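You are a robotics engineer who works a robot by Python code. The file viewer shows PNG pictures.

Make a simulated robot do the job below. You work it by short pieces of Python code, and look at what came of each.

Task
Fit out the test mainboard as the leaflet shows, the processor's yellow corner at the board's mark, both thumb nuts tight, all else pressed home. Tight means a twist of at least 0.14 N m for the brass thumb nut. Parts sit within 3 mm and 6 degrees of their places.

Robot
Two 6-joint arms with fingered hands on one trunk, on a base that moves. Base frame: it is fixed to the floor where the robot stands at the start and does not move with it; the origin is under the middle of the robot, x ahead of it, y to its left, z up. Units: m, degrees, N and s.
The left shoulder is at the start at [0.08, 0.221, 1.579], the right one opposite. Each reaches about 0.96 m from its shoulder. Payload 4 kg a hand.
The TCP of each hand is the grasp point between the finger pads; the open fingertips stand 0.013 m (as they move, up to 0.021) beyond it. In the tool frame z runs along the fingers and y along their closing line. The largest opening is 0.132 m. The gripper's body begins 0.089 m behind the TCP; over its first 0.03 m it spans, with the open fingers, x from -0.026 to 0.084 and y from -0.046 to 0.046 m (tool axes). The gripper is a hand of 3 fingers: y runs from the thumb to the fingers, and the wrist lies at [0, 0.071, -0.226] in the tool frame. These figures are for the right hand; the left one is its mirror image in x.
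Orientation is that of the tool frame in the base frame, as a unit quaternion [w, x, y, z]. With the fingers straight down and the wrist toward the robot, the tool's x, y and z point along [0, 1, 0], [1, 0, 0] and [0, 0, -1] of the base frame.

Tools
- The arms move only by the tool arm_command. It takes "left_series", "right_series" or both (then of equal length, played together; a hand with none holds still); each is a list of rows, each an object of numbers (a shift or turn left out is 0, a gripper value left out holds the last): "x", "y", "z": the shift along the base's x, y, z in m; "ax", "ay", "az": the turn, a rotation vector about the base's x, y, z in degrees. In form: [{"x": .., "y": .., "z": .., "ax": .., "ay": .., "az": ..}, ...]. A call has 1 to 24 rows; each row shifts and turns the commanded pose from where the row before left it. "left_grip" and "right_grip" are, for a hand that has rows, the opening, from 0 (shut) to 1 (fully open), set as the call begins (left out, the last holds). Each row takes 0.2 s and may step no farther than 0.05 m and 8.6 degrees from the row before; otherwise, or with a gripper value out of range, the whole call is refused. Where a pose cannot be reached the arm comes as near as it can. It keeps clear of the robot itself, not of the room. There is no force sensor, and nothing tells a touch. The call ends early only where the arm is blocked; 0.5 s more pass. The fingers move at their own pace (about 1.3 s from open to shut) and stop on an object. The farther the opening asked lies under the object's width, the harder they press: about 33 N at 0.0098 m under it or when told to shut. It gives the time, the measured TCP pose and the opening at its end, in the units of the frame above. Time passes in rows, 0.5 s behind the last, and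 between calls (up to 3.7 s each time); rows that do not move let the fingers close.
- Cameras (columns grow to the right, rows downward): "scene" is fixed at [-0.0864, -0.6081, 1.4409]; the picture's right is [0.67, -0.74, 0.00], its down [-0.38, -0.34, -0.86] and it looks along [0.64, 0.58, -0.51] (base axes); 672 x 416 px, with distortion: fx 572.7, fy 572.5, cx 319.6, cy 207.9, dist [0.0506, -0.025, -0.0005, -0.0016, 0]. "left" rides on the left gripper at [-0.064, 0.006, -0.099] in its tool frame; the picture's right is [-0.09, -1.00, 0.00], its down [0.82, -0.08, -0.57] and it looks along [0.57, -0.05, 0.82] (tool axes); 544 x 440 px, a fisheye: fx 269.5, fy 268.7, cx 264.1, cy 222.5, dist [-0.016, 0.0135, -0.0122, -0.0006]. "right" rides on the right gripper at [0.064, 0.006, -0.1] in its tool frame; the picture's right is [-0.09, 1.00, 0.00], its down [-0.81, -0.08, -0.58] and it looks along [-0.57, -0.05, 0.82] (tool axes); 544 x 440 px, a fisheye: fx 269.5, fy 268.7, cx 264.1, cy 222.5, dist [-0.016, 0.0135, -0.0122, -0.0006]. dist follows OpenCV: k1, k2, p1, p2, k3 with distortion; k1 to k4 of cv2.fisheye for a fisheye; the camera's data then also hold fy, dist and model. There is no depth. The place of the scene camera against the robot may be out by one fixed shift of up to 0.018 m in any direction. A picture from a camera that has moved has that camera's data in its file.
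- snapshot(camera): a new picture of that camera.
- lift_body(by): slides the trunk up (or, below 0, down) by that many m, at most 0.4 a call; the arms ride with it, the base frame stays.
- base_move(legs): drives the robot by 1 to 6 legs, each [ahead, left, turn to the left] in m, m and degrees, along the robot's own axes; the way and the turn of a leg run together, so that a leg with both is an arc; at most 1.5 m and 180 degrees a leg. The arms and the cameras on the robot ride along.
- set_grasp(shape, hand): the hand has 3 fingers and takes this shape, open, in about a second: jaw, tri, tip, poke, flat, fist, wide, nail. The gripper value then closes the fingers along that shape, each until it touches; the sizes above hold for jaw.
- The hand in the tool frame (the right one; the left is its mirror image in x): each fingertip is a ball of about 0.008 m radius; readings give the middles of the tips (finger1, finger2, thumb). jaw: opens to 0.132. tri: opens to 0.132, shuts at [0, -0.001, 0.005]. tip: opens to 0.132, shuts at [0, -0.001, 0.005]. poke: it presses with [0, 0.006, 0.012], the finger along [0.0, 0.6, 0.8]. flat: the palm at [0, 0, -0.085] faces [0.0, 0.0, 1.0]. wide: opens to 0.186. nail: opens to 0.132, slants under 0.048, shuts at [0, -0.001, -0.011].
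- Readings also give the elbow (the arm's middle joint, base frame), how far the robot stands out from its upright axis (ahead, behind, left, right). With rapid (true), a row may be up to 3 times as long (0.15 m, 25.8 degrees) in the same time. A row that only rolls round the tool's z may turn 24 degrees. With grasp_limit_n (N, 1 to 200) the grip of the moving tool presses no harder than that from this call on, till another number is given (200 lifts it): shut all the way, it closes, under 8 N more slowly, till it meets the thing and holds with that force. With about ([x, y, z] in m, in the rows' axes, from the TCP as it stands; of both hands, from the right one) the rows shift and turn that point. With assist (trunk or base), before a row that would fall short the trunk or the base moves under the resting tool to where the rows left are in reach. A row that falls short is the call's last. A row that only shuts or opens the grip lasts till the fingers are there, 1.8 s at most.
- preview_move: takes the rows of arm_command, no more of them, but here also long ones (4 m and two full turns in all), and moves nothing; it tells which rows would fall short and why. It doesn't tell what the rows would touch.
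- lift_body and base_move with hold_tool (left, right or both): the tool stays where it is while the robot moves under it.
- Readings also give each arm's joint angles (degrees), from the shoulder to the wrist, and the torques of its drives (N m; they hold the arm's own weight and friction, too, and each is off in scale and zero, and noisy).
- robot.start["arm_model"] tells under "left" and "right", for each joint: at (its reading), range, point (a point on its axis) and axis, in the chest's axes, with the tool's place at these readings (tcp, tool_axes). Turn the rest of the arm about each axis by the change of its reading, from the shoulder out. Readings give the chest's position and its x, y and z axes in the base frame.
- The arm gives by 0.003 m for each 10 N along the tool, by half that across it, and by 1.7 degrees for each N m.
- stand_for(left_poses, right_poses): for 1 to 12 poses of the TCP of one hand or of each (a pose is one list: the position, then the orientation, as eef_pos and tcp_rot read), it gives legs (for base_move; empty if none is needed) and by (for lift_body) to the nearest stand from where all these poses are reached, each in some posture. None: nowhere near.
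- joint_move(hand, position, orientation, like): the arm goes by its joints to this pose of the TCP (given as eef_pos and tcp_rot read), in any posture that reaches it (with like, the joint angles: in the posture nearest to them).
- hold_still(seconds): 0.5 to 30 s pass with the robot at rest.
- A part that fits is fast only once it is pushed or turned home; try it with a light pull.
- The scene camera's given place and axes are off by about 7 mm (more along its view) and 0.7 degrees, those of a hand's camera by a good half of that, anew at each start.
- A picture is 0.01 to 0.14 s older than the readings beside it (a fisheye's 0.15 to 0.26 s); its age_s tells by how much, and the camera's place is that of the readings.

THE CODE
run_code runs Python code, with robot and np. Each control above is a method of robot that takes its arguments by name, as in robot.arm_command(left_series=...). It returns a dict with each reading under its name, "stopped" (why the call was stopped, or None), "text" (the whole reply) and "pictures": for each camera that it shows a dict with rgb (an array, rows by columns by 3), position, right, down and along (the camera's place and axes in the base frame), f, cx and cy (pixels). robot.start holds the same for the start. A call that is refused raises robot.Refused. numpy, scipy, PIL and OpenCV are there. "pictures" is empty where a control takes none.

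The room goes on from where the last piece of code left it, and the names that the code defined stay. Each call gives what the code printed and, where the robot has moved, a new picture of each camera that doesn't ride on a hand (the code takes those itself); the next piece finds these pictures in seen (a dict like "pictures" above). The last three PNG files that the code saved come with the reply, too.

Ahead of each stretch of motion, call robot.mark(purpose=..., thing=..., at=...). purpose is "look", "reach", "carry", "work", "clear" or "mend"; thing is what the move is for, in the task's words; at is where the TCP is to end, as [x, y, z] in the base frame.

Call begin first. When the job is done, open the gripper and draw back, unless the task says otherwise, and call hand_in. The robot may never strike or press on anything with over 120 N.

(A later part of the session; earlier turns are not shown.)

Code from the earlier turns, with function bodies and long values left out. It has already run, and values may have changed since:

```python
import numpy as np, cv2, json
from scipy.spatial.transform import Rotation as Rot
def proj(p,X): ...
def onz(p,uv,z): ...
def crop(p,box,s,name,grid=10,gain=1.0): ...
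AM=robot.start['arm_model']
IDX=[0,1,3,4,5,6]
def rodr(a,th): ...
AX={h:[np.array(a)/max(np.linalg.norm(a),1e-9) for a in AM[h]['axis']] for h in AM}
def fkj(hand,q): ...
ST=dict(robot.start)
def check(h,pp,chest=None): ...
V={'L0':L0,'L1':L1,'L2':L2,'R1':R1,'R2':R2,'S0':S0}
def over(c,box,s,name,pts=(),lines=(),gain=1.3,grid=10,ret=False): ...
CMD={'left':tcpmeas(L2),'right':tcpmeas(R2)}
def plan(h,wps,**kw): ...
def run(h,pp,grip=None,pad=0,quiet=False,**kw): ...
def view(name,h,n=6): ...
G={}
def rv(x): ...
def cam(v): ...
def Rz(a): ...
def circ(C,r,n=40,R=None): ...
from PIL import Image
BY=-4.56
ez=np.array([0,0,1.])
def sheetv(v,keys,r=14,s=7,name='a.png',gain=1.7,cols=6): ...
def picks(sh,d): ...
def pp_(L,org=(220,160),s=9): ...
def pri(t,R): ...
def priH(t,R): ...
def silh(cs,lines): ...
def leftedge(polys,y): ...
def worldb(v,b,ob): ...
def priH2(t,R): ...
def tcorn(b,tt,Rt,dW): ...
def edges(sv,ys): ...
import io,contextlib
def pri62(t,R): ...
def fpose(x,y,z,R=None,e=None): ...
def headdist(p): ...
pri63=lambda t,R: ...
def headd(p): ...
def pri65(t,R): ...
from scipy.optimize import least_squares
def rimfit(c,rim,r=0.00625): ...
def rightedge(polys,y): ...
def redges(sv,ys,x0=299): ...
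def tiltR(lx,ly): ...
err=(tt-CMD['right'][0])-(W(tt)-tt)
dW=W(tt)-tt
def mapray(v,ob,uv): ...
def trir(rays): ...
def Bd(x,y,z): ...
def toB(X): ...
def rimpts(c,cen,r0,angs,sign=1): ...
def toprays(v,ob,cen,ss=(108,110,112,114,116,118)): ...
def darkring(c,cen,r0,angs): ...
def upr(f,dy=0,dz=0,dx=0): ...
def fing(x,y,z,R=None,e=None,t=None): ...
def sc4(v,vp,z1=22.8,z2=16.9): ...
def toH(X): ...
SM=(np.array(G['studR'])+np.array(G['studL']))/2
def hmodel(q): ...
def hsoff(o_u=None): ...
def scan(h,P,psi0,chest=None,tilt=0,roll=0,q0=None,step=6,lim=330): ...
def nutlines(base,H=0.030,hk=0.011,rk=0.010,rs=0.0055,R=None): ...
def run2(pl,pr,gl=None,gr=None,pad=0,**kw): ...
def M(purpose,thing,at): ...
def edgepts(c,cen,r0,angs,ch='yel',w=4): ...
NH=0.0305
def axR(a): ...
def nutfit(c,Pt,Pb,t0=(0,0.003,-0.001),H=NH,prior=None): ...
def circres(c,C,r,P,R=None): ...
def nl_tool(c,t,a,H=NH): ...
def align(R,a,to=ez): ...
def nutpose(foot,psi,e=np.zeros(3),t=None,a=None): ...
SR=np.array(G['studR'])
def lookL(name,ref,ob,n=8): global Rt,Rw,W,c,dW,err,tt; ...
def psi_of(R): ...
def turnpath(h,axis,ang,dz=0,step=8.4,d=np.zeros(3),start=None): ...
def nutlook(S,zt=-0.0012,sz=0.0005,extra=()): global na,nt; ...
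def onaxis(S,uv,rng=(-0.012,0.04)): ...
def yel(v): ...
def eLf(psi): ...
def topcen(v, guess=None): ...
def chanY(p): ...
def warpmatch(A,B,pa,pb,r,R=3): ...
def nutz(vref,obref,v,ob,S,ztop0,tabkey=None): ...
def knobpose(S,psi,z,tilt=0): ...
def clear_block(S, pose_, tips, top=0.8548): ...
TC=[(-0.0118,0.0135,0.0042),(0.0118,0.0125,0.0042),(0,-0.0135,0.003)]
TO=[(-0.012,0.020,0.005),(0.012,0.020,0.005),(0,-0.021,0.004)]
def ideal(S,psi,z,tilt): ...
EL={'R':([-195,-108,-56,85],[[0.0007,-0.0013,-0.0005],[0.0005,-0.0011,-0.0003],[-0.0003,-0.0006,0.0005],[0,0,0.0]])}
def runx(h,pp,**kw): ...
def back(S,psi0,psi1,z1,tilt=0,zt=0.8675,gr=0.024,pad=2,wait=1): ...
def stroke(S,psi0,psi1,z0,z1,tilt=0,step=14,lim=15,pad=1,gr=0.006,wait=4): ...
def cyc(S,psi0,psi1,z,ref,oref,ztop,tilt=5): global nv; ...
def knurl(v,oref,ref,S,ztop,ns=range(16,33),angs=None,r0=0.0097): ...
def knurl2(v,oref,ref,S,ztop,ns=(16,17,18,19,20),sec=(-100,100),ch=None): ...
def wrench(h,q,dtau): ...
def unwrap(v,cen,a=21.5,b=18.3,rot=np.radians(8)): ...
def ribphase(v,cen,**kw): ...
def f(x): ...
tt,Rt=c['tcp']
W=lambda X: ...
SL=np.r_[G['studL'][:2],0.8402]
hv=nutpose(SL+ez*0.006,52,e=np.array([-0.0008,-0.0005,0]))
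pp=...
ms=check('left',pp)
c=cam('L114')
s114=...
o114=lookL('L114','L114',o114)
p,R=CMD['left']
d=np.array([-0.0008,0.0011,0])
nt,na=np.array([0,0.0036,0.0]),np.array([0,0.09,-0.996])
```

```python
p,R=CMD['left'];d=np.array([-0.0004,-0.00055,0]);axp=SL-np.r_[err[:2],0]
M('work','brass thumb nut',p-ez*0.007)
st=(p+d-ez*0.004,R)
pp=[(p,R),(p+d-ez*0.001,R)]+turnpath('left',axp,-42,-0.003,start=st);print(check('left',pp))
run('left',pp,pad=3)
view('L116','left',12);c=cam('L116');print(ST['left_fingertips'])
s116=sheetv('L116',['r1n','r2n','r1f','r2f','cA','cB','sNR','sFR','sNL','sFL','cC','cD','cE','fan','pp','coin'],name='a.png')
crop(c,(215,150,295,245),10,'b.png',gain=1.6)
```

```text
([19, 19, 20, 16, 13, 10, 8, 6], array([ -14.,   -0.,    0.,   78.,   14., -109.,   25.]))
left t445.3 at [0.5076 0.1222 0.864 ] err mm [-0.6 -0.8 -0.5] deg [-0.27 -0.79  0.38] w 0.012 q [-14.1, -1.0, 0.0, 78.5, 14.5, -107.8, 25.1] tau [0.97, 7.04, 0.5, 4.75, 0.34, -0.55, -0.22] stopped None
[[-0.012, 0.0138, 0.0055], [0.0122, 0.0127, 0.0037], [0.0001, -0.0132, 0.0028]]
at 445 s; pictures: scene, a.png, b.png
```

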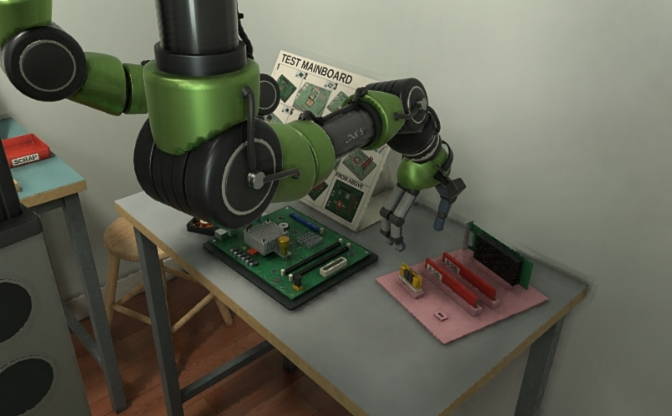

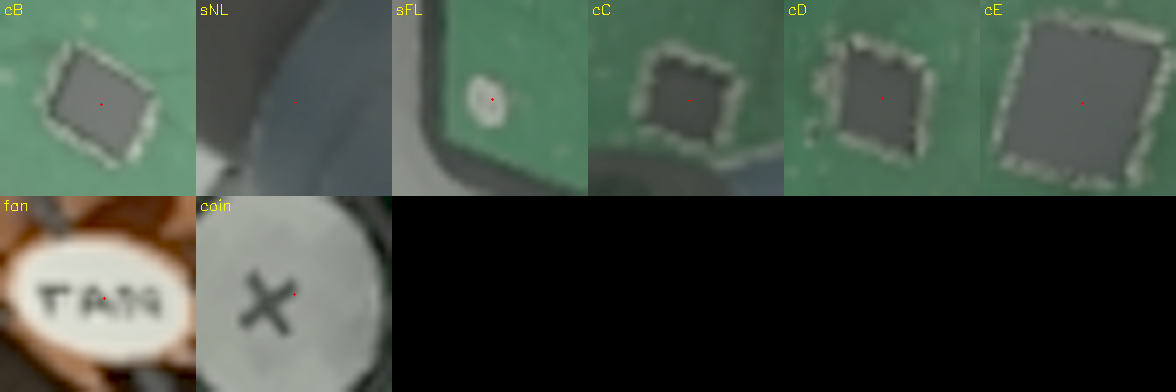

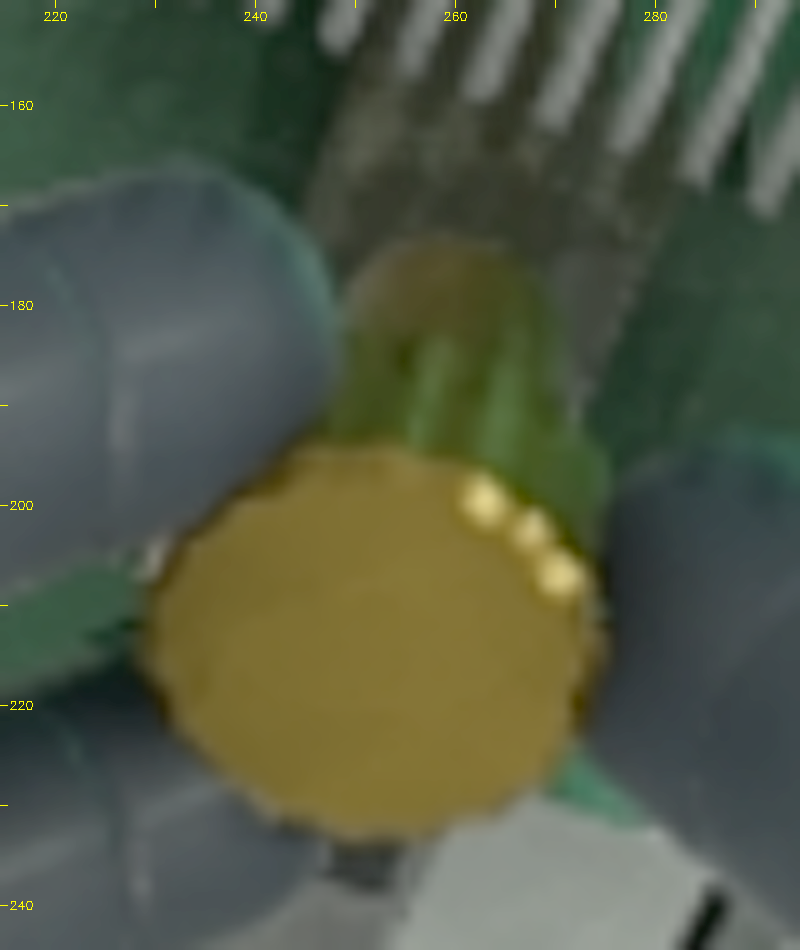

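```python
o116=picks(s116,dict(cB=(102,103),sFL=(487,101),cC=(687,98),cD=(882,97),cE=(1083,101),fan=(100,298)))
o116=lookL('L116','L116',o116)
fs,ax=nutlook(SL,zt=-0.0005,sz=0.0005)
print('foot on axis',onaxis(SL,proj(c,(tt+Rt@(nt-NH*na))[None])[0]),'top',onaxis(SL,proj(c,(tt+Rt@nt)[None])[0]))
print('tips z',[float(round((tt+Rt@np.array(t)-dW)[2],4)) for t in ST['left_fingertips']],psi_of(CMD['left'][1]))
for psi in range(50,-195,-10): print(psi,clear_block(SL,ideal(SL,psi,0.8603,6),TC),clear_block(SL,ideal(SL,psi,0.8603,6),TO),check('left',[ideal(SL,p_,0.8603,6) for p_ in np.linspace(10,psi,12)])[0][-1],check('left',[ideal(SL,p_,0.8675,6) for p_ in np.linspace(10,psi,12)])[0][-1])
```

```text
L116 n 6 max res 0.4 err [-0.41 -0.53 -0.29] tips [[-0.012, 0.0138, 0.0055], [0.0122, 0.0127, 0.0037], [0.0001, -0.0132, 0.0028]]
TOOL top [ 0.04  4.12 -0.58] foot [-0.08  0.85 29.74] tilt x,y deg [0.2 6.2] rms 0.65
foot-stud [-0.5  -0.25 -5.42] top-stud [-0.78  0.13 25.07] axis [-0.007  0.014  1.   ]
foot on axis (np.float64(-5.9), array([1. , 0.2])) top (np.float64(25.3), array([1.6, 0.5]))
tips z [0.8605, 0.8619, 0.86] 10.00990652771308
50 [16.6, 29.2, 0.1] [21.7, 35.4, -5.5] 19 18
40 [14.0, 29.7, 1.7] [18.2, 35.0, -4.0] 15 14
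30 [11.4, 29.7, 3.8] [14.7, 34.0, -0.9] 11 10
20 [8.9, 29.2, 6.3] [11.3, 32.5, 2.8] 8 7
10 [6.7, 28.3, 9.0] [8.0, 30.4, 6.7] 6 5
0 [4.8, 27.1, 11.7] [5.0, 27.8, 10.8] 4 3
-10 [3.3, 25.4, 14.5] [2.5, 24.9, 14.9] 3 2
-20 [2.1, 23.4, 17.2] [0.6, 21.6, 18.9] 3 2
-30 [1.3, 21.1, 19.9] [-0.7, 18.1, 22.8] 4 2
-40 [0.9, 18.4, 22.3] [-1.4, 14.5, 26.3] 5 4
-50 [0.9, 15.6, 24.4] [-1.7, 11.0, 29.4] 7 6
-60 [1.2, 13.0, 26.2] [-1.7, 7.7, 32.1] 10 8
-70 [1.8, 10.6, 27.6] [-1.7, 5.0, 34.1] 13 12
-80 [2.9, 8.4, 28.6] [-1.3, 2.5, 35.5] 17 16
-90 [4.3, 6.5, 29.0] [-0.6, 0.6, 36.1] 21 20
-100 [5.9, 4.8, 29.0] [0.7, -0.7, 36.1] 26 25
-110 [7.8, 3.5, 28.5] [2.7, -1.4, 35.4] 31 30
-120 [10.1, 2.4, 27.5] [5.2, -1.7, 33.9] 37 36
-130 [12.6, 1.7, 26.1] [8.1, -1.7, 31.8] 43 42
-140 [15.3, 1.3, 24.3] [11.3, -1.7, 29.2] 49 48
-150 [18.1, 1.3, 22.1] [14.8, -1.3, 26.0] 54 53
-160 [20.9, 1.6, 19.6] [18.5, -0.6, 22.4] 46 45
-170 [23.4, 2.3, 17.0] [21.9, 0.7, 18.6] 34 33
-180 [25.5, 3.4, 14.2] [25.2, 2.7, 14.5] 20 19
-190 [27.3, 4.8, 11.5] [28.1, 5.3, 10.4] 4 4
at 445 s; pictures: none, as the robot has not moved
```

```python
EL['L']=([-185,-108,-40,10,52],[[0.0007,-0.0013,-0.0010],[0.0005,-0.0011,-0.0008],[-0.0005,-0.0006,-0.0008],[-0.0004,-0.0006,-0.0003],[0,-0.0013,-0.0003]]);ek='L'
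p,R=CMD['left'];k=knobpose(SL,10,0.8610,6);print((k[0]-p)*1e3,np.degrees(Rot.from_matrix(k[1]@R.T).as_rotvec()))
pp=[(p,R)]+[knobpose(SL,10-192*i/12,0.8612,6) for i in range(1,13)];print(check('left',pp))
r=runx('left',pp,pad=2)
view('L117','left',8);print(ST['left_fingertips'])
Image.fromarray(cv2.resize(V['L117']['rgb'],None,fx=2,fy=2,interpolation=cv2.INTER_CUBIC)).save('b.png')
s117=sheetv('L117',['r1n','r2n','r1f','r2f','cA','cB','sNR','sFR','sNL','sFL','cC','cD','cE','fan','pp'],name='a.png')
```

```text
[1.47775133 0.12475697 0.75793401] [ 0.20695894 -0.07140265  0.01003168]
([6, 3, 3, 4, 8, 13, 19, 27, 36, 45, 54, 38, 16], array([ -20.,  -12.,    0.,   90.,  -14.,  -46., -155.]))
refused row 1 steps farther than a row can; nothing moved
[[-0.012, 0.0138, 0.0055], [0.0122, 0.0127, 0.0037], [0.0001, -0.0132, 0.0028]]
at 445 s; pictures: scene, b.png, a.png
```

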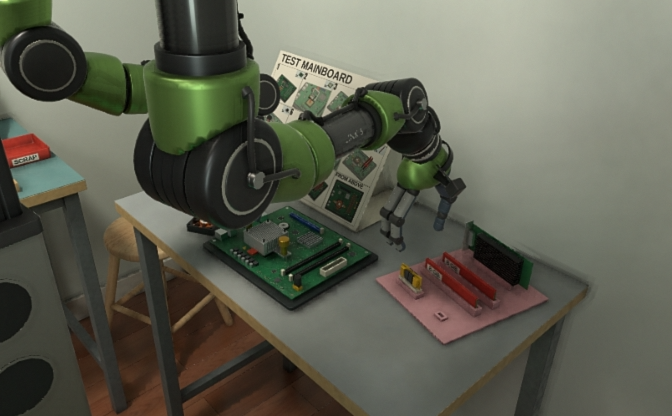

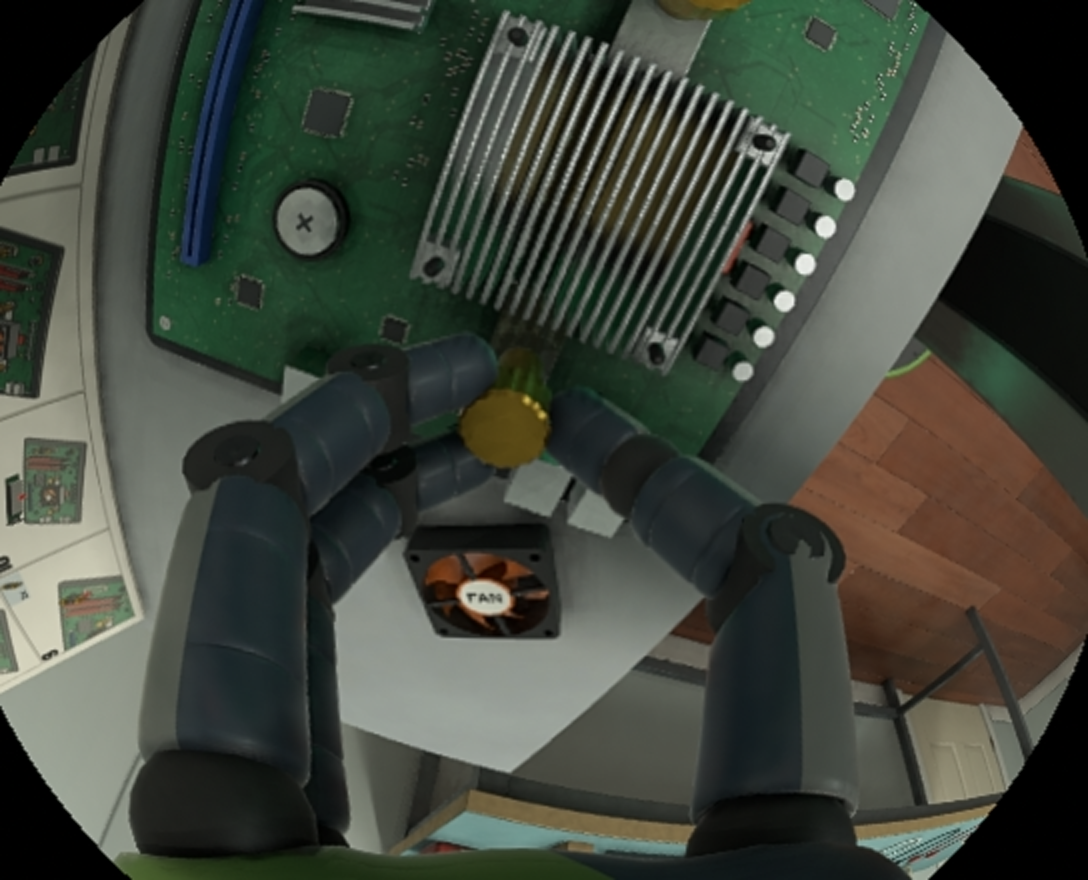

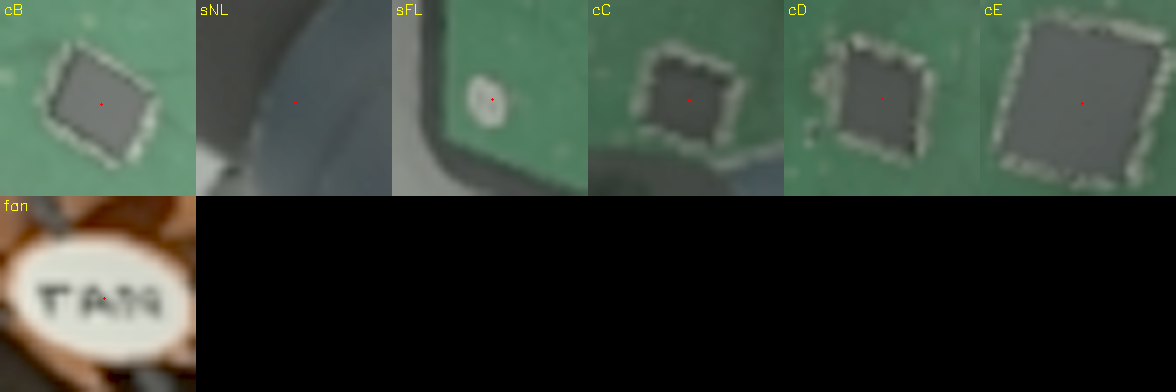

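```python
p,R=CMD['left']
pp=[(p,R)]+[knobpose(SL,2-184*i/11,0.8612,5) for i in range(0,12)];print(check('left',pp))
r=runx('left',pp,pad=2)
view('L117','left',8);print(ST['left_fingertips'])
Image.fromarray(cv2.resize(V['L117']['rgb'],None,fx=2,fy=2,interpolation=cv2.INTER_CUBIC)).save('b.png')
s117=sheetv('L117',['r1n','r2n','r1f','r2f','cA','cB','sNR','sFR','sNL','sFL','cC','cD','cE','fan','pp'],name='a.png')
```

```text
([6, 3, 2, 3, 5, 10, 17, 25, 34, 43, 53, 41, 17], array([ -20.,  -13.,    0.,   91.,  -15.,  -45., -154.]))
left t448.4 at [0.5149 0.1221 0.8641] err mm [-0.  -2.2 -2.1] deg [0.65 0.26 0.02] w 0.0124 q [-20.8, -12.9, 0.0, 89.9, -15.9, -44.9, -153.2] tau [3.42, 3.8, 0.51, 7.03, -1.63, -0.22, -0.78] stopped None
[[-0.0126, 0.0128, 0.0055], [0.0122, 0.0127, 0.0037], [0.0001, -0.0132, 0.0028]]
at 448 s; pictures: scene, b.png, a.png
```

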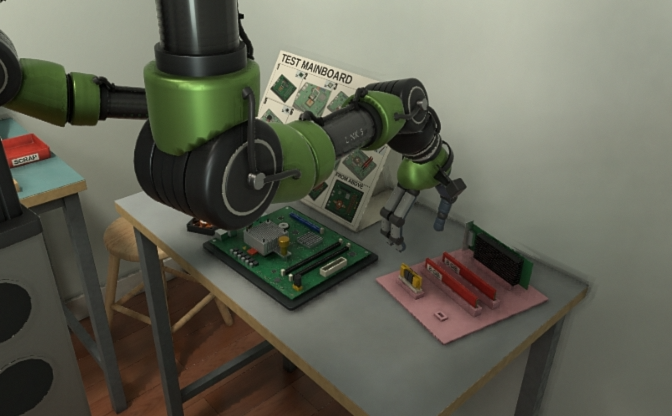

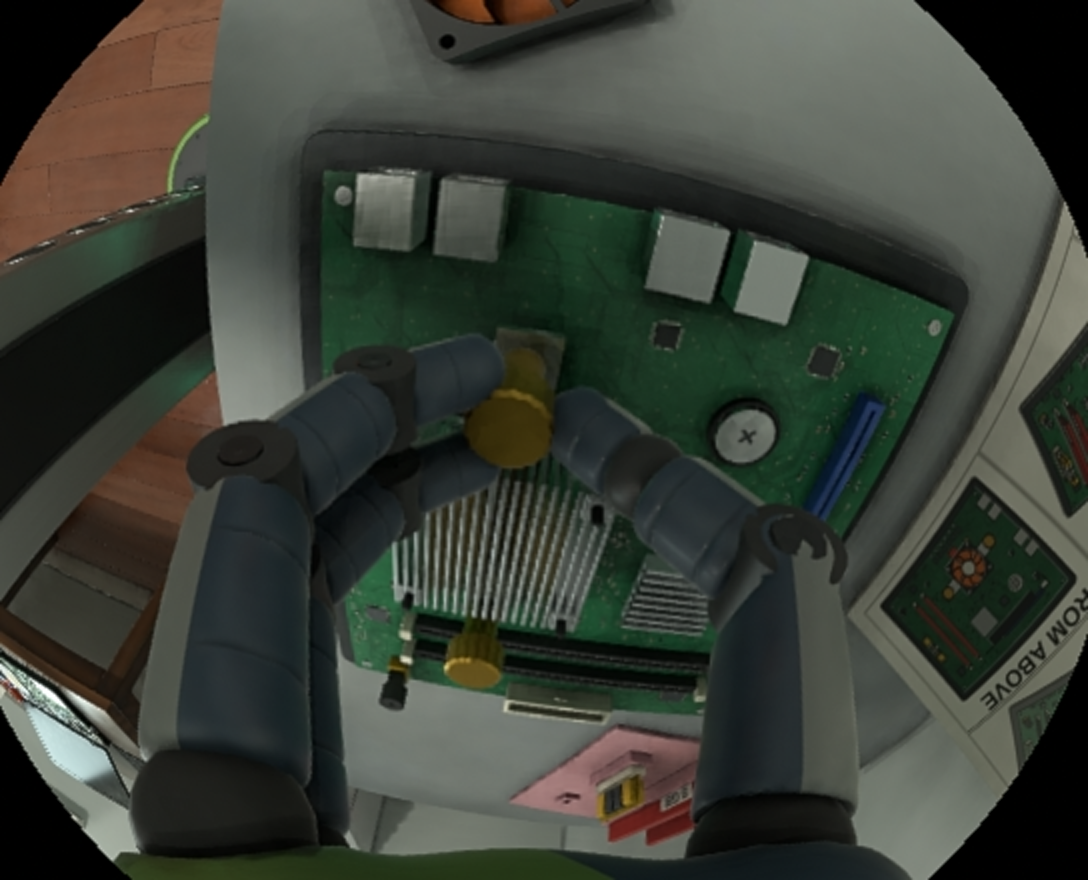

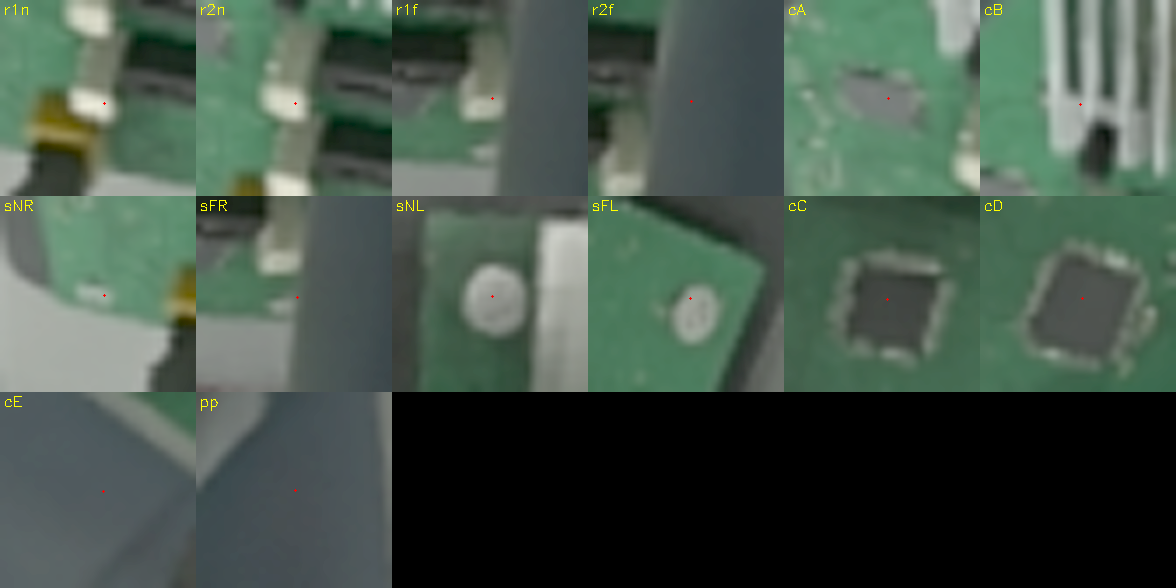

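```python
o117=picks(s117,dict(r1n=(93,103),r2n=(286,101),cA=(881,98),sNR=(95,293),sNL=(496,300),sFL=(696,314),cC=(891,305),cD=(1085,306)))
o117=lookL('L117','L117',o117)
print('knob in tool',(Rt.T@(W(SL+ez*0.021)-tt)*1e3).round(1),'tips z',[float(round((tt+Rt@np.array(t)-dW)[2],4)) for t in ST['left_fingertips']])
def back(S,psi0,psi1,z1,tilt=0,zt=0.8675,gr=0.024,pad=2,wait=1):
    p,R=CMD['left'];n=int(np.ceil(abs(psi1-psi0)/22))
    k=knobpose(S,psi0,zt,tilt)
    pp=[(p,R)]+[((p+k[0])/2,R)]*wait+[k]+[knobpose(S,psi0+(psi1-psi0)*i/n,zt,tilt) for i in range(1,n+1)]+[knobpose(S,psi1,z1,tilt)]
    ms,q=check('left',pp);assert min(ms)>=0,ms
    return run('left',pp,grip=gr,pad=pad)
back(SL,-182,22,0.8612,tilt=5,gr=0.0235)
o118=lookL('L118','L116',o116,n=14)
print('knob in tool',(Rt.T@(W(SL+ez*0.021)-tt)*1e3).round(1),'tips z',[float(round((tt+Rt@np.array(t)-dW)[2],4)) for t in ST['left_fingertips']])
nt,na=Rt.T@(W(SL+ez*0.0245)-tt),Rt.T@ez
fs,ax=nutlook(SL,zt=nt[2],sz=0.001)
print('foot on axis',onaxis(SL,proj(c,(tt+Rt@(nt-NH*na))[None])[0]),'top',onaxis(SL,proj(c,(tt+Rt@nt)[None])[0]))
over(c,(205,150,305,245),10,'a.png',lines=nl_tool(c,nt,na),gain=1.6)
```

```text
L117 n 8 max res 1.2 err [-0.11 -2.74 -2.41] tips [[-0.0126, 0.0128, 0.0055], [0.0122, 0.0127, 0.0037], [0.0001, -0.0132, 0.0028]]
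knob in tool [-1.5  2.1  2.9] tips z [0.8597, 0.8612, 0.8598]
left t451.5 at [0.5099 0.1211 0.8637] err mm [ 0.1 -1.6 -1.8] deg [ 0.18 -0.5   0.46] w 0.0229 q [-12.9, -0.5, 0.0, 77.8, 20.0, -105.6, 35.8] tau [1.86, 9.18, 0.79, 6.03, 0.04, -0.36, -0.2] stopped None
L118 n 4 max res 0.6 err [-0.55 -1.65 -0.11] tips [[-0.0119, 0.02, 0.0047], [0.0119, 0.0189, 0.0048], [0.0005, -0.0196, 0.0037]]
knob in tool [0.7 3.3 4.5] tips z [0.8627, 0.8624, 0.8599]
TOOL top [1.35 3.   0.64] foot [ 0.89  0.53 31.03] tilt x,y deg [0.9 4.6] rms 0.64
foot-stud [-0.56  0.03 -5.64] top-stud [-1.13  0.3  24.85] axis [-0.009  0.012  1.   ]
foot on axis (np.float64(-5.3), array([1.1, 0.2])) top (np.float64(25.8), array([1.7, 0.3]))
at 452 s; pictures: scene, a.png
```

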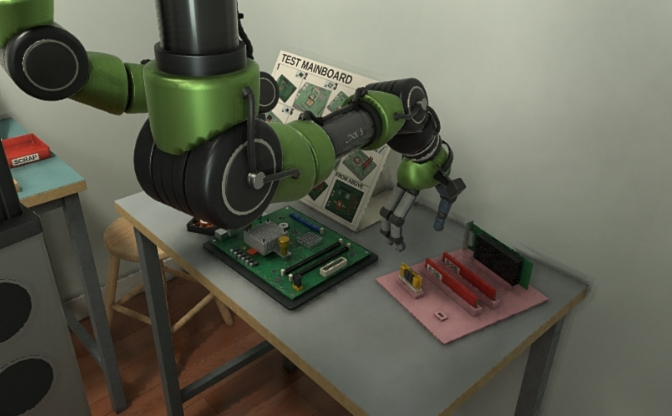

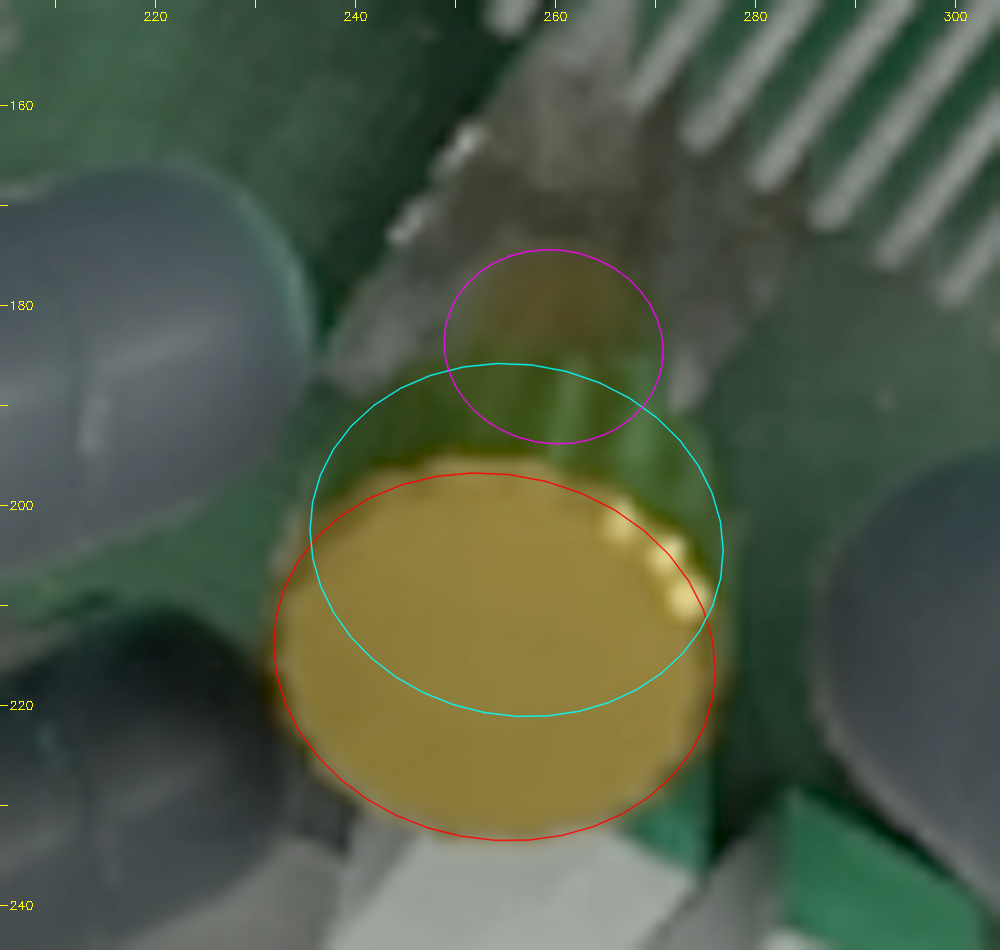

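```python
SL=SL+np.array([-0.0006,0.0001,0])
EL['L']=([-185,-108,-40,22],[[0.0002,-0.0022,-0.0018],[0.0003,-0.0014,-0.0012],[-0.0005,-0.0008,-0.0010],[-0.0005,-0.0013,-0.0002]])
nv=119;TBL=[]
def cycL(z,lim=15,back_=True):
    global nv
    stroke(SL,22,-180,z,z-0.0003,tilt=5,pad=0,step=18.4,lim=lim)
    ft=ST['left_fingertips'];asym=(ft[0][1]-ft[1][1])*1e3;tau=np.array(ST['left_joint torques'])
    print('   tips',ft,'asym %.1f'%asym, wrench('left',ST['left_joint angles'],tau-np.mean(TBL,0)).round(2) if TBL else '')
    if asym>3.5 or not back_: return False
    TBL.append(tau)
    back(SL,-180,22,z-0.0003,tilt=5,gr=0.0235,wait=1)
    with contextlib.redirect_stdout(io.StringIO()): o=lookL('L%d'%nv,'L118',o118,n=14)
    print('  L%d'%nv,nutz('L118',o118,'L%d'%nv,o,SL,0.0248),'err',(err*1e3).round(1),'tips z',[float(round((tt+Rt@np.array(t)-dW)[2],4)) for t in ST['left_fingertips']]);nv+=1
    return True
for z in(0.8611,0.8609,0.8607):
    if not cycL(z): break
crop(c,(205,150,305,245),10,'a.png',gain=1.6)
```

```text
left t456.0 at [0.5147 0.1216 0.8635] err mm [-0.1 -3.7 -3.1] deg [0.5  0.02 0.22] w 0.0119 q [-21.0, -12.9, 0.0, 89.8, -17.5, -45.3, -150.1] tau [4.03, 4.59, 0.78, 7.21, -2.11, -0.16, -0.96] stopped None
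   tips [[-0.0114, 0.014, 0.0052], [0.0121, 0.0103, 0.0052], [0.0005, -0.0123, 0.003]] asym 3.7
at 456 s; pictures: scene, a.png
```

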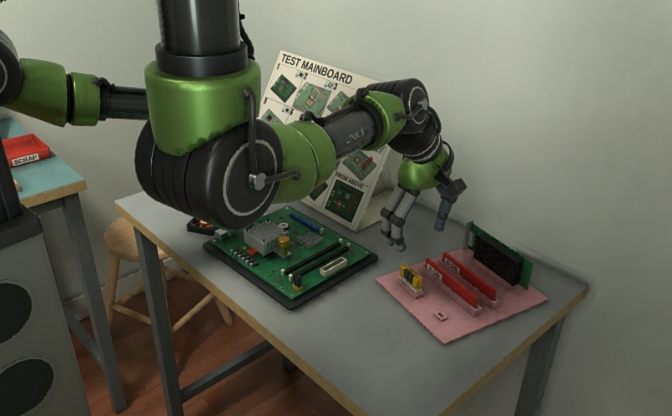

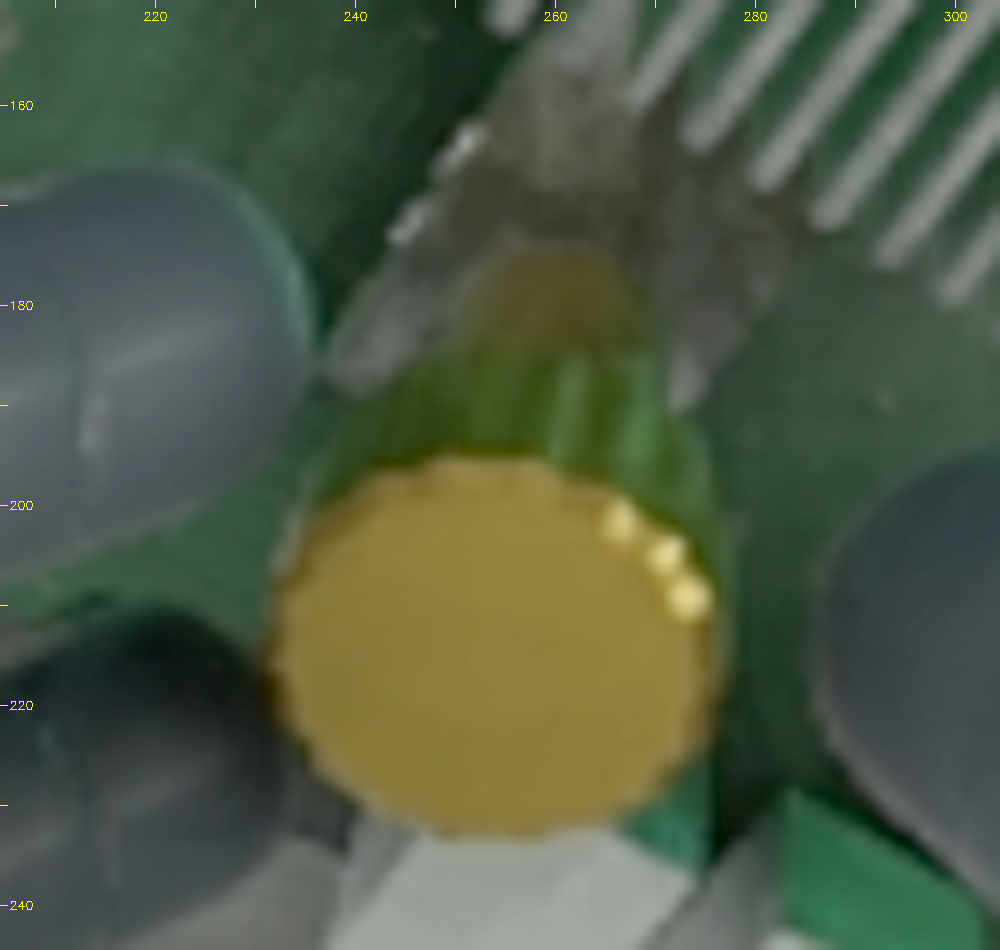

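```python
def gravreg(h,q):
    m=AM[h];R=np.eye(3);t=np.zeros(3);pts=[];axs=[];fr=[]
    for i in IDX:
        pnt=np.array(m['point'][i]);pts.append(R@pnt+t);axs.append(R@AX[h][i])
        Ri=rodr(AX[h][i],np.radians(q[i]-m['at'][i]));t=R@(pnt-Ri@pnt)+t;R=R@Ri;fr.append((R.copy(),pts[-1]))
    Y=np.zeros((6,24))
    for j in range(6):
        for l in range(j,6):
            Rl,pl=fr[l];Y[j,4*l]=np.cross(axs[j],pl-pts[j])@ez*9.81
            for k in range(3): Y[j,4*l+1+k]=np.cross(axs[j],Rl[:,k])@ez*9.81
    return Y
def gravfit(h,names):
    S_=[];seen_=set()
    for k in names:
        st=V[k]['st'];key=tuple(st[h+'_joint angles'])
        if key in seen_ or h+'_joint torques' not in st: continue
        seen_.add(key);S_.append((np.array(key),np.array(st[h+'_joint torques'])[IDX]))
    A=np.vstack([np.c_[gravreg(h,q),np.eye(6)] for q,t in S_]);b=np.concatenate([t for q,t in S_]);w=np.tile([1/.6,1/.8,1/.6,1/.2,1/.25,1/.12],len(S_));w0=w.copy()
    for it in range(8):
        x=np.linalg.solve((A*w[:,None]).T@(A*w[:,None])+1e-3*np.eye(30),(A*w[:,None]).T@(b*w));r=(A@x-b)*w0;w=w0/np.sqrt(1+r**2)
    print(len(S_),'mad',(np.median(np.abs((A@x-b).reshape(-1,6)),0)*1.48).round(2));return x
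GV={'left':gravfit('left',[k for k in V if k[0]=='L' and 'st' in V[k]]),'right':gravfit('right',[k for k in V if k[0]=='R' and 'st' in V[k]])}
def ext(h,q=None,tau=None):
    q=np.array(ST[h+'_joint angles'] if q is None else q,float);tau=np.array(ST[h+'_joint torques'] if tau is None else tau)[IDX]
    d=tau-np.c_[gravreg(h,q),np.eye(6)]@GV[h];J=fkj(h,q)[2];w=np.array([1/.6,1/.8,1/.6,1/.2,1/.25,1/.12])
    Aw=J.T*w[:,None];lam=np.diag([1/30]*3+[1/0.4]*3)**2
    return np.linalg.solve(Aw.T@Aw+lam,Aw.T@(d*w)).round(2),d.round(2)   # what the hand exerts
for v in('L88','L89','L91','L94','L107','L108','L109','L110','L111','L116','L117','L118'):
    st=V[v]['st'];print(v,*ext('left',st['left_joint angles'],st['left_joint torques']))
print('now',*ext('left'))
o119=lookL('L119','L117',o117)
print('knob in tool',(Rt.T@(W(SL+ez*0.021)-tt)*1e3).round(1),'tips z',[float(round((tt+Rt@np.array(t)-dW)[2],4)) for t in ST['left_fingertips']])
a=over(cam('L117'),(200,160,300,255),6,'a.png',gain=1.6);b=over(cam('L119'),(200,160,300,255),6,'a.png',gain=1.6);Image.fromarray(np.hstack([a,b])).save('a.png')
```

```text
111 mad [0.41 0.66 0.41 0.11 0.13 0.07]
84 mad [0.39 0.51 0.46 0.11 0.13 0.06]
L88 [-4.88  3.2   1.81 -0.07  0.07 -0.12] [-0.   -3.6  -1.28  0.28 -1.16 -0.63]
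L89 [ 1.    3.35 -1.17 -0.18  0.05 -0.08] [ 1.47 -1.37 -0.71 -0.42 -0.28 -0.3 ]
L91 [-0.83  1.77  1.78 -0.06  0.03 -0.03] [ 0.45 -0.65  0.14 -0.14 -0.27 -0.14]
L94 [-1.16 -1.9   2.07  0.06 -0.01  0.01] [-0.86  0.86  0.53  0.46 -0.11 -0.16]
L107 [ 1.87 -0.74  1.49  0.17  0.1  -0.22] [-0.22  2.35  0.71 -0.14  0.1  -0.26]
L108 [ 4.56 -2.52  1.27  0.1   0.08 -0.24] [-0.15  4.52  1.82  0.03  0.82 -0.59]
L109 [ 3.27 -1.87  4.5   0.18  0.18 -0.33] [-0.37  4.9   1.86  0.08  0.23 -0.45]
L110 [-0.86 -7.21  3.92  0.07  0.07 -0.28] [-2.7   3.91  1.84  1.44  0.39 -0.86]
L111 [-1.13 -7.5   4.1  -0.01 -0.09 -0.3 ] [-2.89  3.65  2.54  1.46  0.65 -0.86]
L116 [-1.28 -0.66 -2.08 -0.05  0.08  0.02] [-0.2  -1.33 -1.18  0.26 -0.26 -0.04]
L117 [-0.66  6.93  3.57 -0.11 -0.07 -0.02] [ 2.23 -1.18  0.47 -1.29 -0.54 -0.59]
L118 [ 0.6   1.34  0.85 -0.16  0.11 -0.04] [ 0.69  0.63  0.08 -0.12 -0.09 -0.02]
now [ 1.11  8.47  3.41 -0.07 -0.01 -0.04] [ 2.84 -0.38  0.66 -1.76 -0.47 -0.77]
L119 n 6 max res 1.0 err [ 0.58 -3.78 -2.61] tips [[-0.0114, 0.014, 0.0052], [0.0121, 0.0103, 0.0052], [0.0005, -0.0123, 0.003]]
knob in tool [-1.6  3.3  3.1] tips z [0.8601, 0.8596, 0.8599]
at 456 s; pictures: a.png
```

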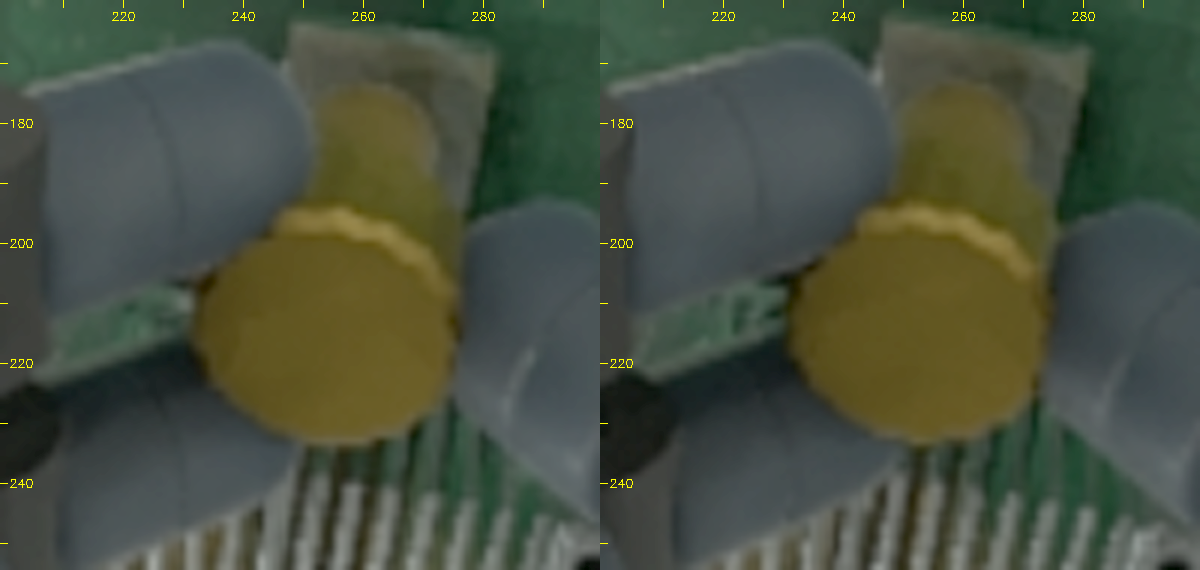

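```python
EL['L']=([-185,-108,-40,22],[[0.0003,0.0002,-0.0008],[0.0003,-0.0008,-0.0008],[-0.0005,-0.0008,-0.0008],[-0.0005,-0.0013,-0.0002]])
nv=120
def backL(z):
    global nv
    back(SL,-180,22,z,tilt=5,gr=0.0235,wait=1)
    with contextlib.redirect_stdout(io.StringIO()): o=lookL('L%d'%nv,'L118',o118,n=14)
    print('  L%d'%nv,nutz('L118',o118,'L%d'%nv,o,SL,0.0248),'err',(err*1e3).round(1),'tips z',[float(round((tt+Rt@np.array(t)-dW)[2],4)) for t in ST['left_fingertips']]);nv+=1
def fwdL(z,lim=15):
    stroke(SL,22,-180,z,z-0.0003,tilt=5,pad=0,step=18.4,lim=lim)
    ft=ST['left_fingertips'];asym=(ft[0][1]-ft[1][1])*1e3;w=ext('left')[0]
    print('   tips',ft,'asym %.1f'%asym,w);return w[5]<-0.15 or asym>6
for z in(0.8608,0.8606):
    backL(z)
    if fwdL(z): break
```

```text
left t459.0 at [0.5094 0.1217 0.8623] err mm [-0.  -1.6 -2.7] deg [-0.05 -0.22  0.61] w 0.0249 q [-12.6, -0.7, 0.0, 77.8, 20.2, -105.6, 35.8] tau [1.31, 8.33, 0.46, 5.83, 0.1, -0.27, -0.16] stopped None
  L120 [(-0.04, [0.16, 0.04], 0.996), (-0.62, [0.3, 0.06], 0.992), ('tab', [1.79, -0.1], 0.775)] err [-0.8 -1.1  0.7] tips z [0.8616, 0.862, 0.8599]
left t463.5 at [0.5153 0.1203 0.8639] err mm [ 0.6 -2.7 -1.4] deg [ 0.81  0.19 -0.04] w 0.0121 q [-21.4, -12.7, 0.0, 89.6, -18.0, -45.4, -149.7] tau [3.14, 5.08, 0.57, 6.98, -1.51, -0.14, -0.85] stopped None
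   tips [[-0.0116, 0.014, 0.0048], [0.0128, 0.0096, 0.0049], [0.0, -0.0131, 0.0028]] asym 4.4 [ 0.77  5.8   2.91 -0.03  0.14 -0.14]
left t466.6 at [0.5086 0.1232 0.8624] err mm [-0.8 -0.1 -2.4] deg [-0.24 -0.5   0.6 ] w 0.0239 q [-12.4, -0.9, 0.0, 78.1, 20.1, -105.5, 35.4] tau [1.57, 8.11, 0.4, 5.74, 0.18, -0.24, -0.18] stopped None
  L121 [(-0.34, [0.4, 0.08], 0.997), (-0.62, [0.42, 0.09], 0.993), ('tab', [-0.7, -3.31], 0.901)] err [-1.6 -0.3  0.2] tips z [0.8618, 0.8617, 0.8593]
left t470.9 at [0.5148 0.1189 0.8629] err mm [ 0.1 -4.1 -2.2] deg [0.26 0.27 0.39] w 0.0114 q [-21.3, -12.5, 0.0, 89.5, -17.5, -45.6, -149.4] tau [4.05, 3.8, 0.41, 7.02, -2.23, -0.75, -1.11] stopped None
   tips [[-0.0116, 0.0156, 0.0062], [0.0122, 0.0048, 0.0036], [-0.0004, -0.0116, 0.0026]] asym 10.8 [-1.06  9.49  5.57  0.01  0.06 -0.05]
at 471 s; pictures: scene
```

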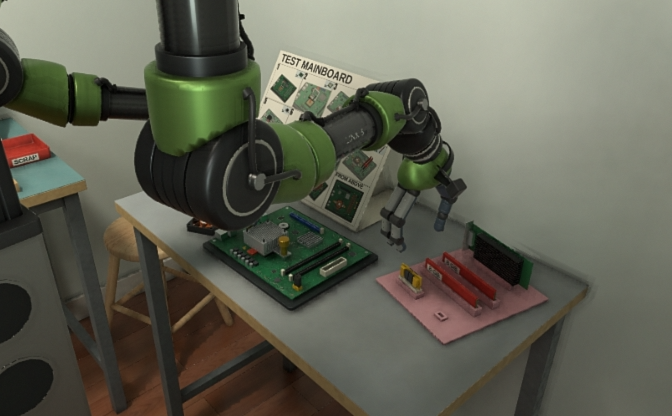

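```python
o122=lookL('L122','L117',o117,n=14)
print('knob in tool',(Rt.T@(W(SL+ez*0.021)-tt)*1e3).round(1),'tips z',[float(round((tt+Rt@np.array(t)-dW)[2],4)) for t in ST['left_fingertips']])
a=over(cam('L119'),(195,155,305,275),5,'a.png',gain=1.6);b=over(cam('L122'),(195,155,305,275),5,'a.png',gain=1.6);Image.fromarray(np.hstack([a,b])).save('a.png')
ims=[over(cam(v),(215,140,305,245),4,'b.png',gain=1.8) for v in('L118','L120','L121')];Image.fromarray(np.hstack(ims)).save('b.png')
for v in('L117','L119','L122'):
    oo=lookL(v,'L117',o117);nt,na=Rt.T@(W(SL+ez*0.0245)-tt),Rt.T@ez
    with contextlib.redirect_stdout(io.StringIO()): fs,ax=nutlook(SL,zt=nt[2],sz=0.001)
    print(v,'foot on axis',onaxis(SL,proj(c,(tt+Rt@(nt-NH*na))[None])[0]),'top',onaxis(SL,proj(c,(tt+Rt@nt)[None])[0]))
```

```text
L122 n 6 max res 0.9 err [ 1.06 -4.61 -1.68] tips [[-0.0116, 0.0156, 0.0062], [0.0122, 0.0048, 0.0036], [-0.0004, -0.0116, 0.0026]]
knob in tool [-4.8  3.6  2.6] tips z [0.8588, 0.8603, 0.8598]
L117 n 8 max res 1.2 err [ 0.09 -1.52 -1.29] tips [[-0.0126, 0.0128, 0.0055], [0.0122, 0.0127, 0.0037], [0.0001, -0.0132, 0.0028]]
L117 foot on axis (np.float64(-3.3), array([0.2, 0.1])) top (np.float64(27.6), array([0.6, 0.1]))
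L119 n 6 max res 1.0 err [ 0.67 -1.49 -1.15] tips [[-0.0114, 0.014, 0.0052], [0.0121, 0.0103, 0.0052], [0.0005, -0.0123, 0.003]]
L119 foot on axis (np.float64(-3.7), array([0.4, 0.1])) top (np.float64(28.2), array([0.5, 0.2]))
L122 n 6 max res 0.9 err [ 1.06 -4.61 -1.68] tips [[-0.0116, 0.0156, 0.0062], [0.0122, 0.0048, 0.0036], [-0.0004, -0.0116, 0.0026]]
L122 foot on axis (np.float64(-3.5), array([ 0.1, -0. ])) top (np.float64(25.5), array([0.2, 0.1]))
at 471 s; pictures: a.png, b.png
```

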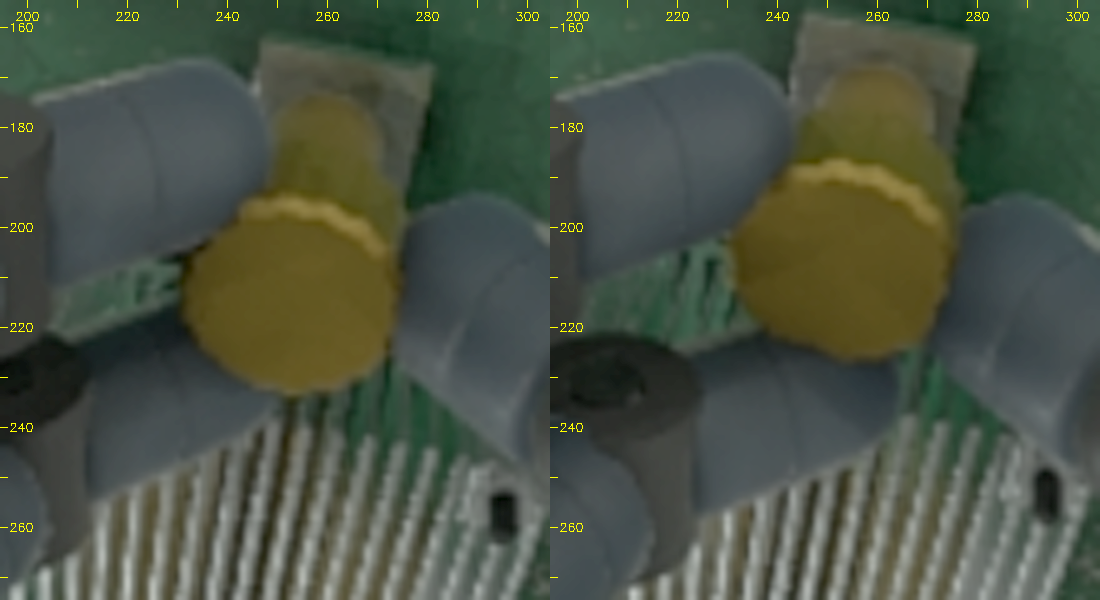

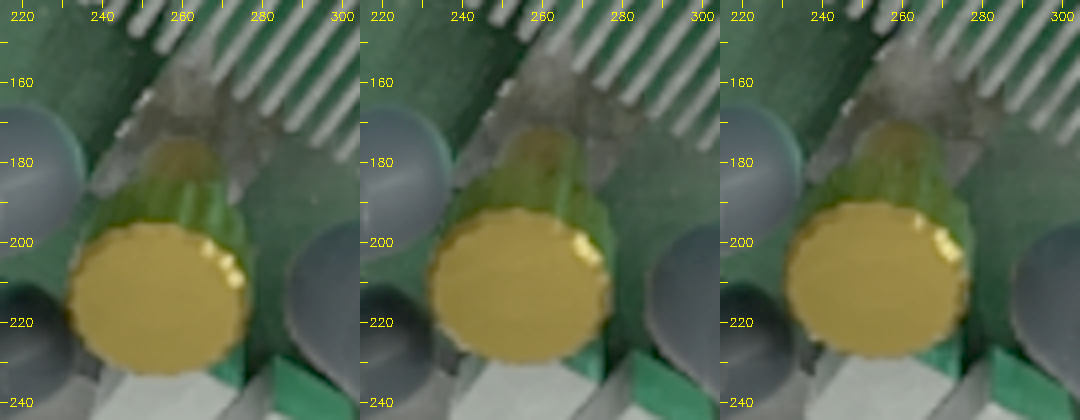

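```python
def densefeat(v,Wref,mask_fn=None,n=150):
    c_=cam(v);g=cv2.cvtColor(c_['rgb'],cv2.COLOR_RGB2GRAY);g=(255*(g/255.)**0.6).astype(np.uint8)
    P=cv2.goodFeaturesToTrack(g,600,0.01,6,blockSize=5)[:,0];out=[]
    im=c_['rgb'].astype(float)
    for p in P:
        x,y=int(p[0]),int(p[1])
        if not(12<x<531 and 12<y<427): continue
        X=onz(c_,[p],0.8548)[0];q=(X-np.r_[SM[:2],0])@Rz(BY)
        if abs(q[0])<0.031 and abs(q[1])<0.031: out.append((p,X,'h'));continue
        X=onz(c_,[p],0.8183)[0];q=toB(X)[0];pa=im[y-5:y+6,x-5:x+6].reshape(-1,3)
        if -58<q[0]<125 and -140<q[1]<92 and np.mean((pa[:,1]>pa[:,0]*1.25)&(pa[:,1]>pa[:,2]*1.08))>0.6: out.append((p,X,'b'))
    return out
def relpose(va,vb,F,win=13):
    ca,cb=cam(va),cam(vb);f=lambda c_:(255*(cv2.cvtColor(c_['rgb'],cv2.COLOR_RGB2GRAY)/255.)**0.6).astype(np.uint8)
    P=np.array([x[0] for x in F],np.float32);X=np.array([x[1] for x in F]);Q0=proj(cb,X).astype(np.float32)
    Q,st_,e=cv2.calcOpticalFlowPyrLK(f(ca),f(cb),P,Q0.copy(),winSize=(win,win),maxLevel=1,flags=cv2.OPTFLOW_USE_INITIAL_FLOW,criteria=(3,50,0.001))
    ok=st_[:,0]==1;X,Q=X[ok],Q[ok];X0=X.mean(0)
    def fr(x): return ((proj(cb,X0+(X-X0)@rv(x[3:]).T+x[:3])-Q)/0.15).ravel()
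    s=least_squares(fr,np.zeros(6),x_scale=1e-3,loss='cauchy');r=np.linalg.norm(s.fun.reshape(-1,2),axis=1)*0.15
    return (lambda Y:X0+(np.array(Y)-X0)@rv(s.x[3:]).T+s.x[:3]),(int((r<0.3).sum()),len(r),float(round(np.median(r),2)))
def nutadv(va,vb,S,ztop0):
    F=densefeat(va,None);Wb,info=relpose(va,vb,F);ca,cb=cam(va),cam(vb);A,B=chanY(ca),chanY(cb);out=[info]
    with contextlib.redirect_stdout(io.StringIO()): pass
    for z0,r,off in((ztop0,(26,15),(0,8)),(ztop0-0.0305,(13,7),(0,-7))):
        pa=proj(ca,(S+ez*z0)[None])[0];pb=proj(cb,Wb(S+ez*z0)[None])[0]
        uv,cc=warpmatch(A,B,pa+off,pb+off,r);uv=uv-off
        zs=np.arange(-0.006,0.003,0.00002);q=proj(cb,Wb(S+np.outer(z0+zs,ez)));i=np.linalg.norm(q-uv,axis=1).argmin();out.append((float(round(zs[i]*1e3,2)),(uv-q[i]).round(2).tolist()))
    return out
for v in('L120','L121'): print(v,nutadv('L118',v,SL,0.0248))
for v in('L119','L122'): print(v,nutadv('L117',v,SL,0.0248))
for v in('L96','L97','L98','L99','L100','L101','L102','L103','L104','L105'): print(v,nutadv('L95',v,SR,0.0244))
```

```text
L120 [(83, 224, 0.55), (-0.16, [-0.07, -0.02]), (-0.42, [0.06, 0.01])]
L121 [(78, 222, 0.6), (-0.44, [-0.3, -0.07]), (-0.3, [-0.18, -0.03])]
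L119 [(27, 154, 1.52), (-0.44, [0.66, 0.15]), (-0.1, [-0.01, -0.01])]
L122 [(22, 154, 1.55), (-2.72, [2.36, 0.6]), (-1.7, [1.07, 0.29])]
L96 [(90, 122, 0.16), (-0.2, [-0.02, 0.01]), (-0.22, [-0.01, -0.01])]
L97 [(73, 122, 0.21), (-0.44, [0.09, 0.02]), (-0.8, [-0.02, 0.0])]
L98 [(74, 122, 0.25), (-0.6, [-0.04, -0.01]), (-0.92, [0.02, 0.01])]
L99 [(87, 122, 0.18), (-0.94, [0.09, 0.01]), (-1.04, [-0.01, -0.01])]
L100 [(66, 122, 0.26), (-0.96, [0.22, 0.04]), (-1.88, [-0.23, -0.05])]
L101 [(72, 122, 0.18), (-1.4, [-0.0, 0.0]), (-1.52, [0.09, 0.02])]
L102 [(66, 122, 0.23), (-1.58, [0.19, 0.03]), (-1.82, [0.13, 0.04])]
L103 [(61, 122, 0.3), (-1.76, [0.38, 0.08]), (-2.24, [0.14, 0.03])]
L104 [(67, 122, 0.26), (-1.78, [0.09, 0.01]), (-2.22, [0.17, 0.04])]
L105 [(68, 122, 0.28), (-2.14, [-0.04, -0.02]), (-1.94, [0.21, 0.05])]
at 471 s; pictures: none, as the robot has not moved
```

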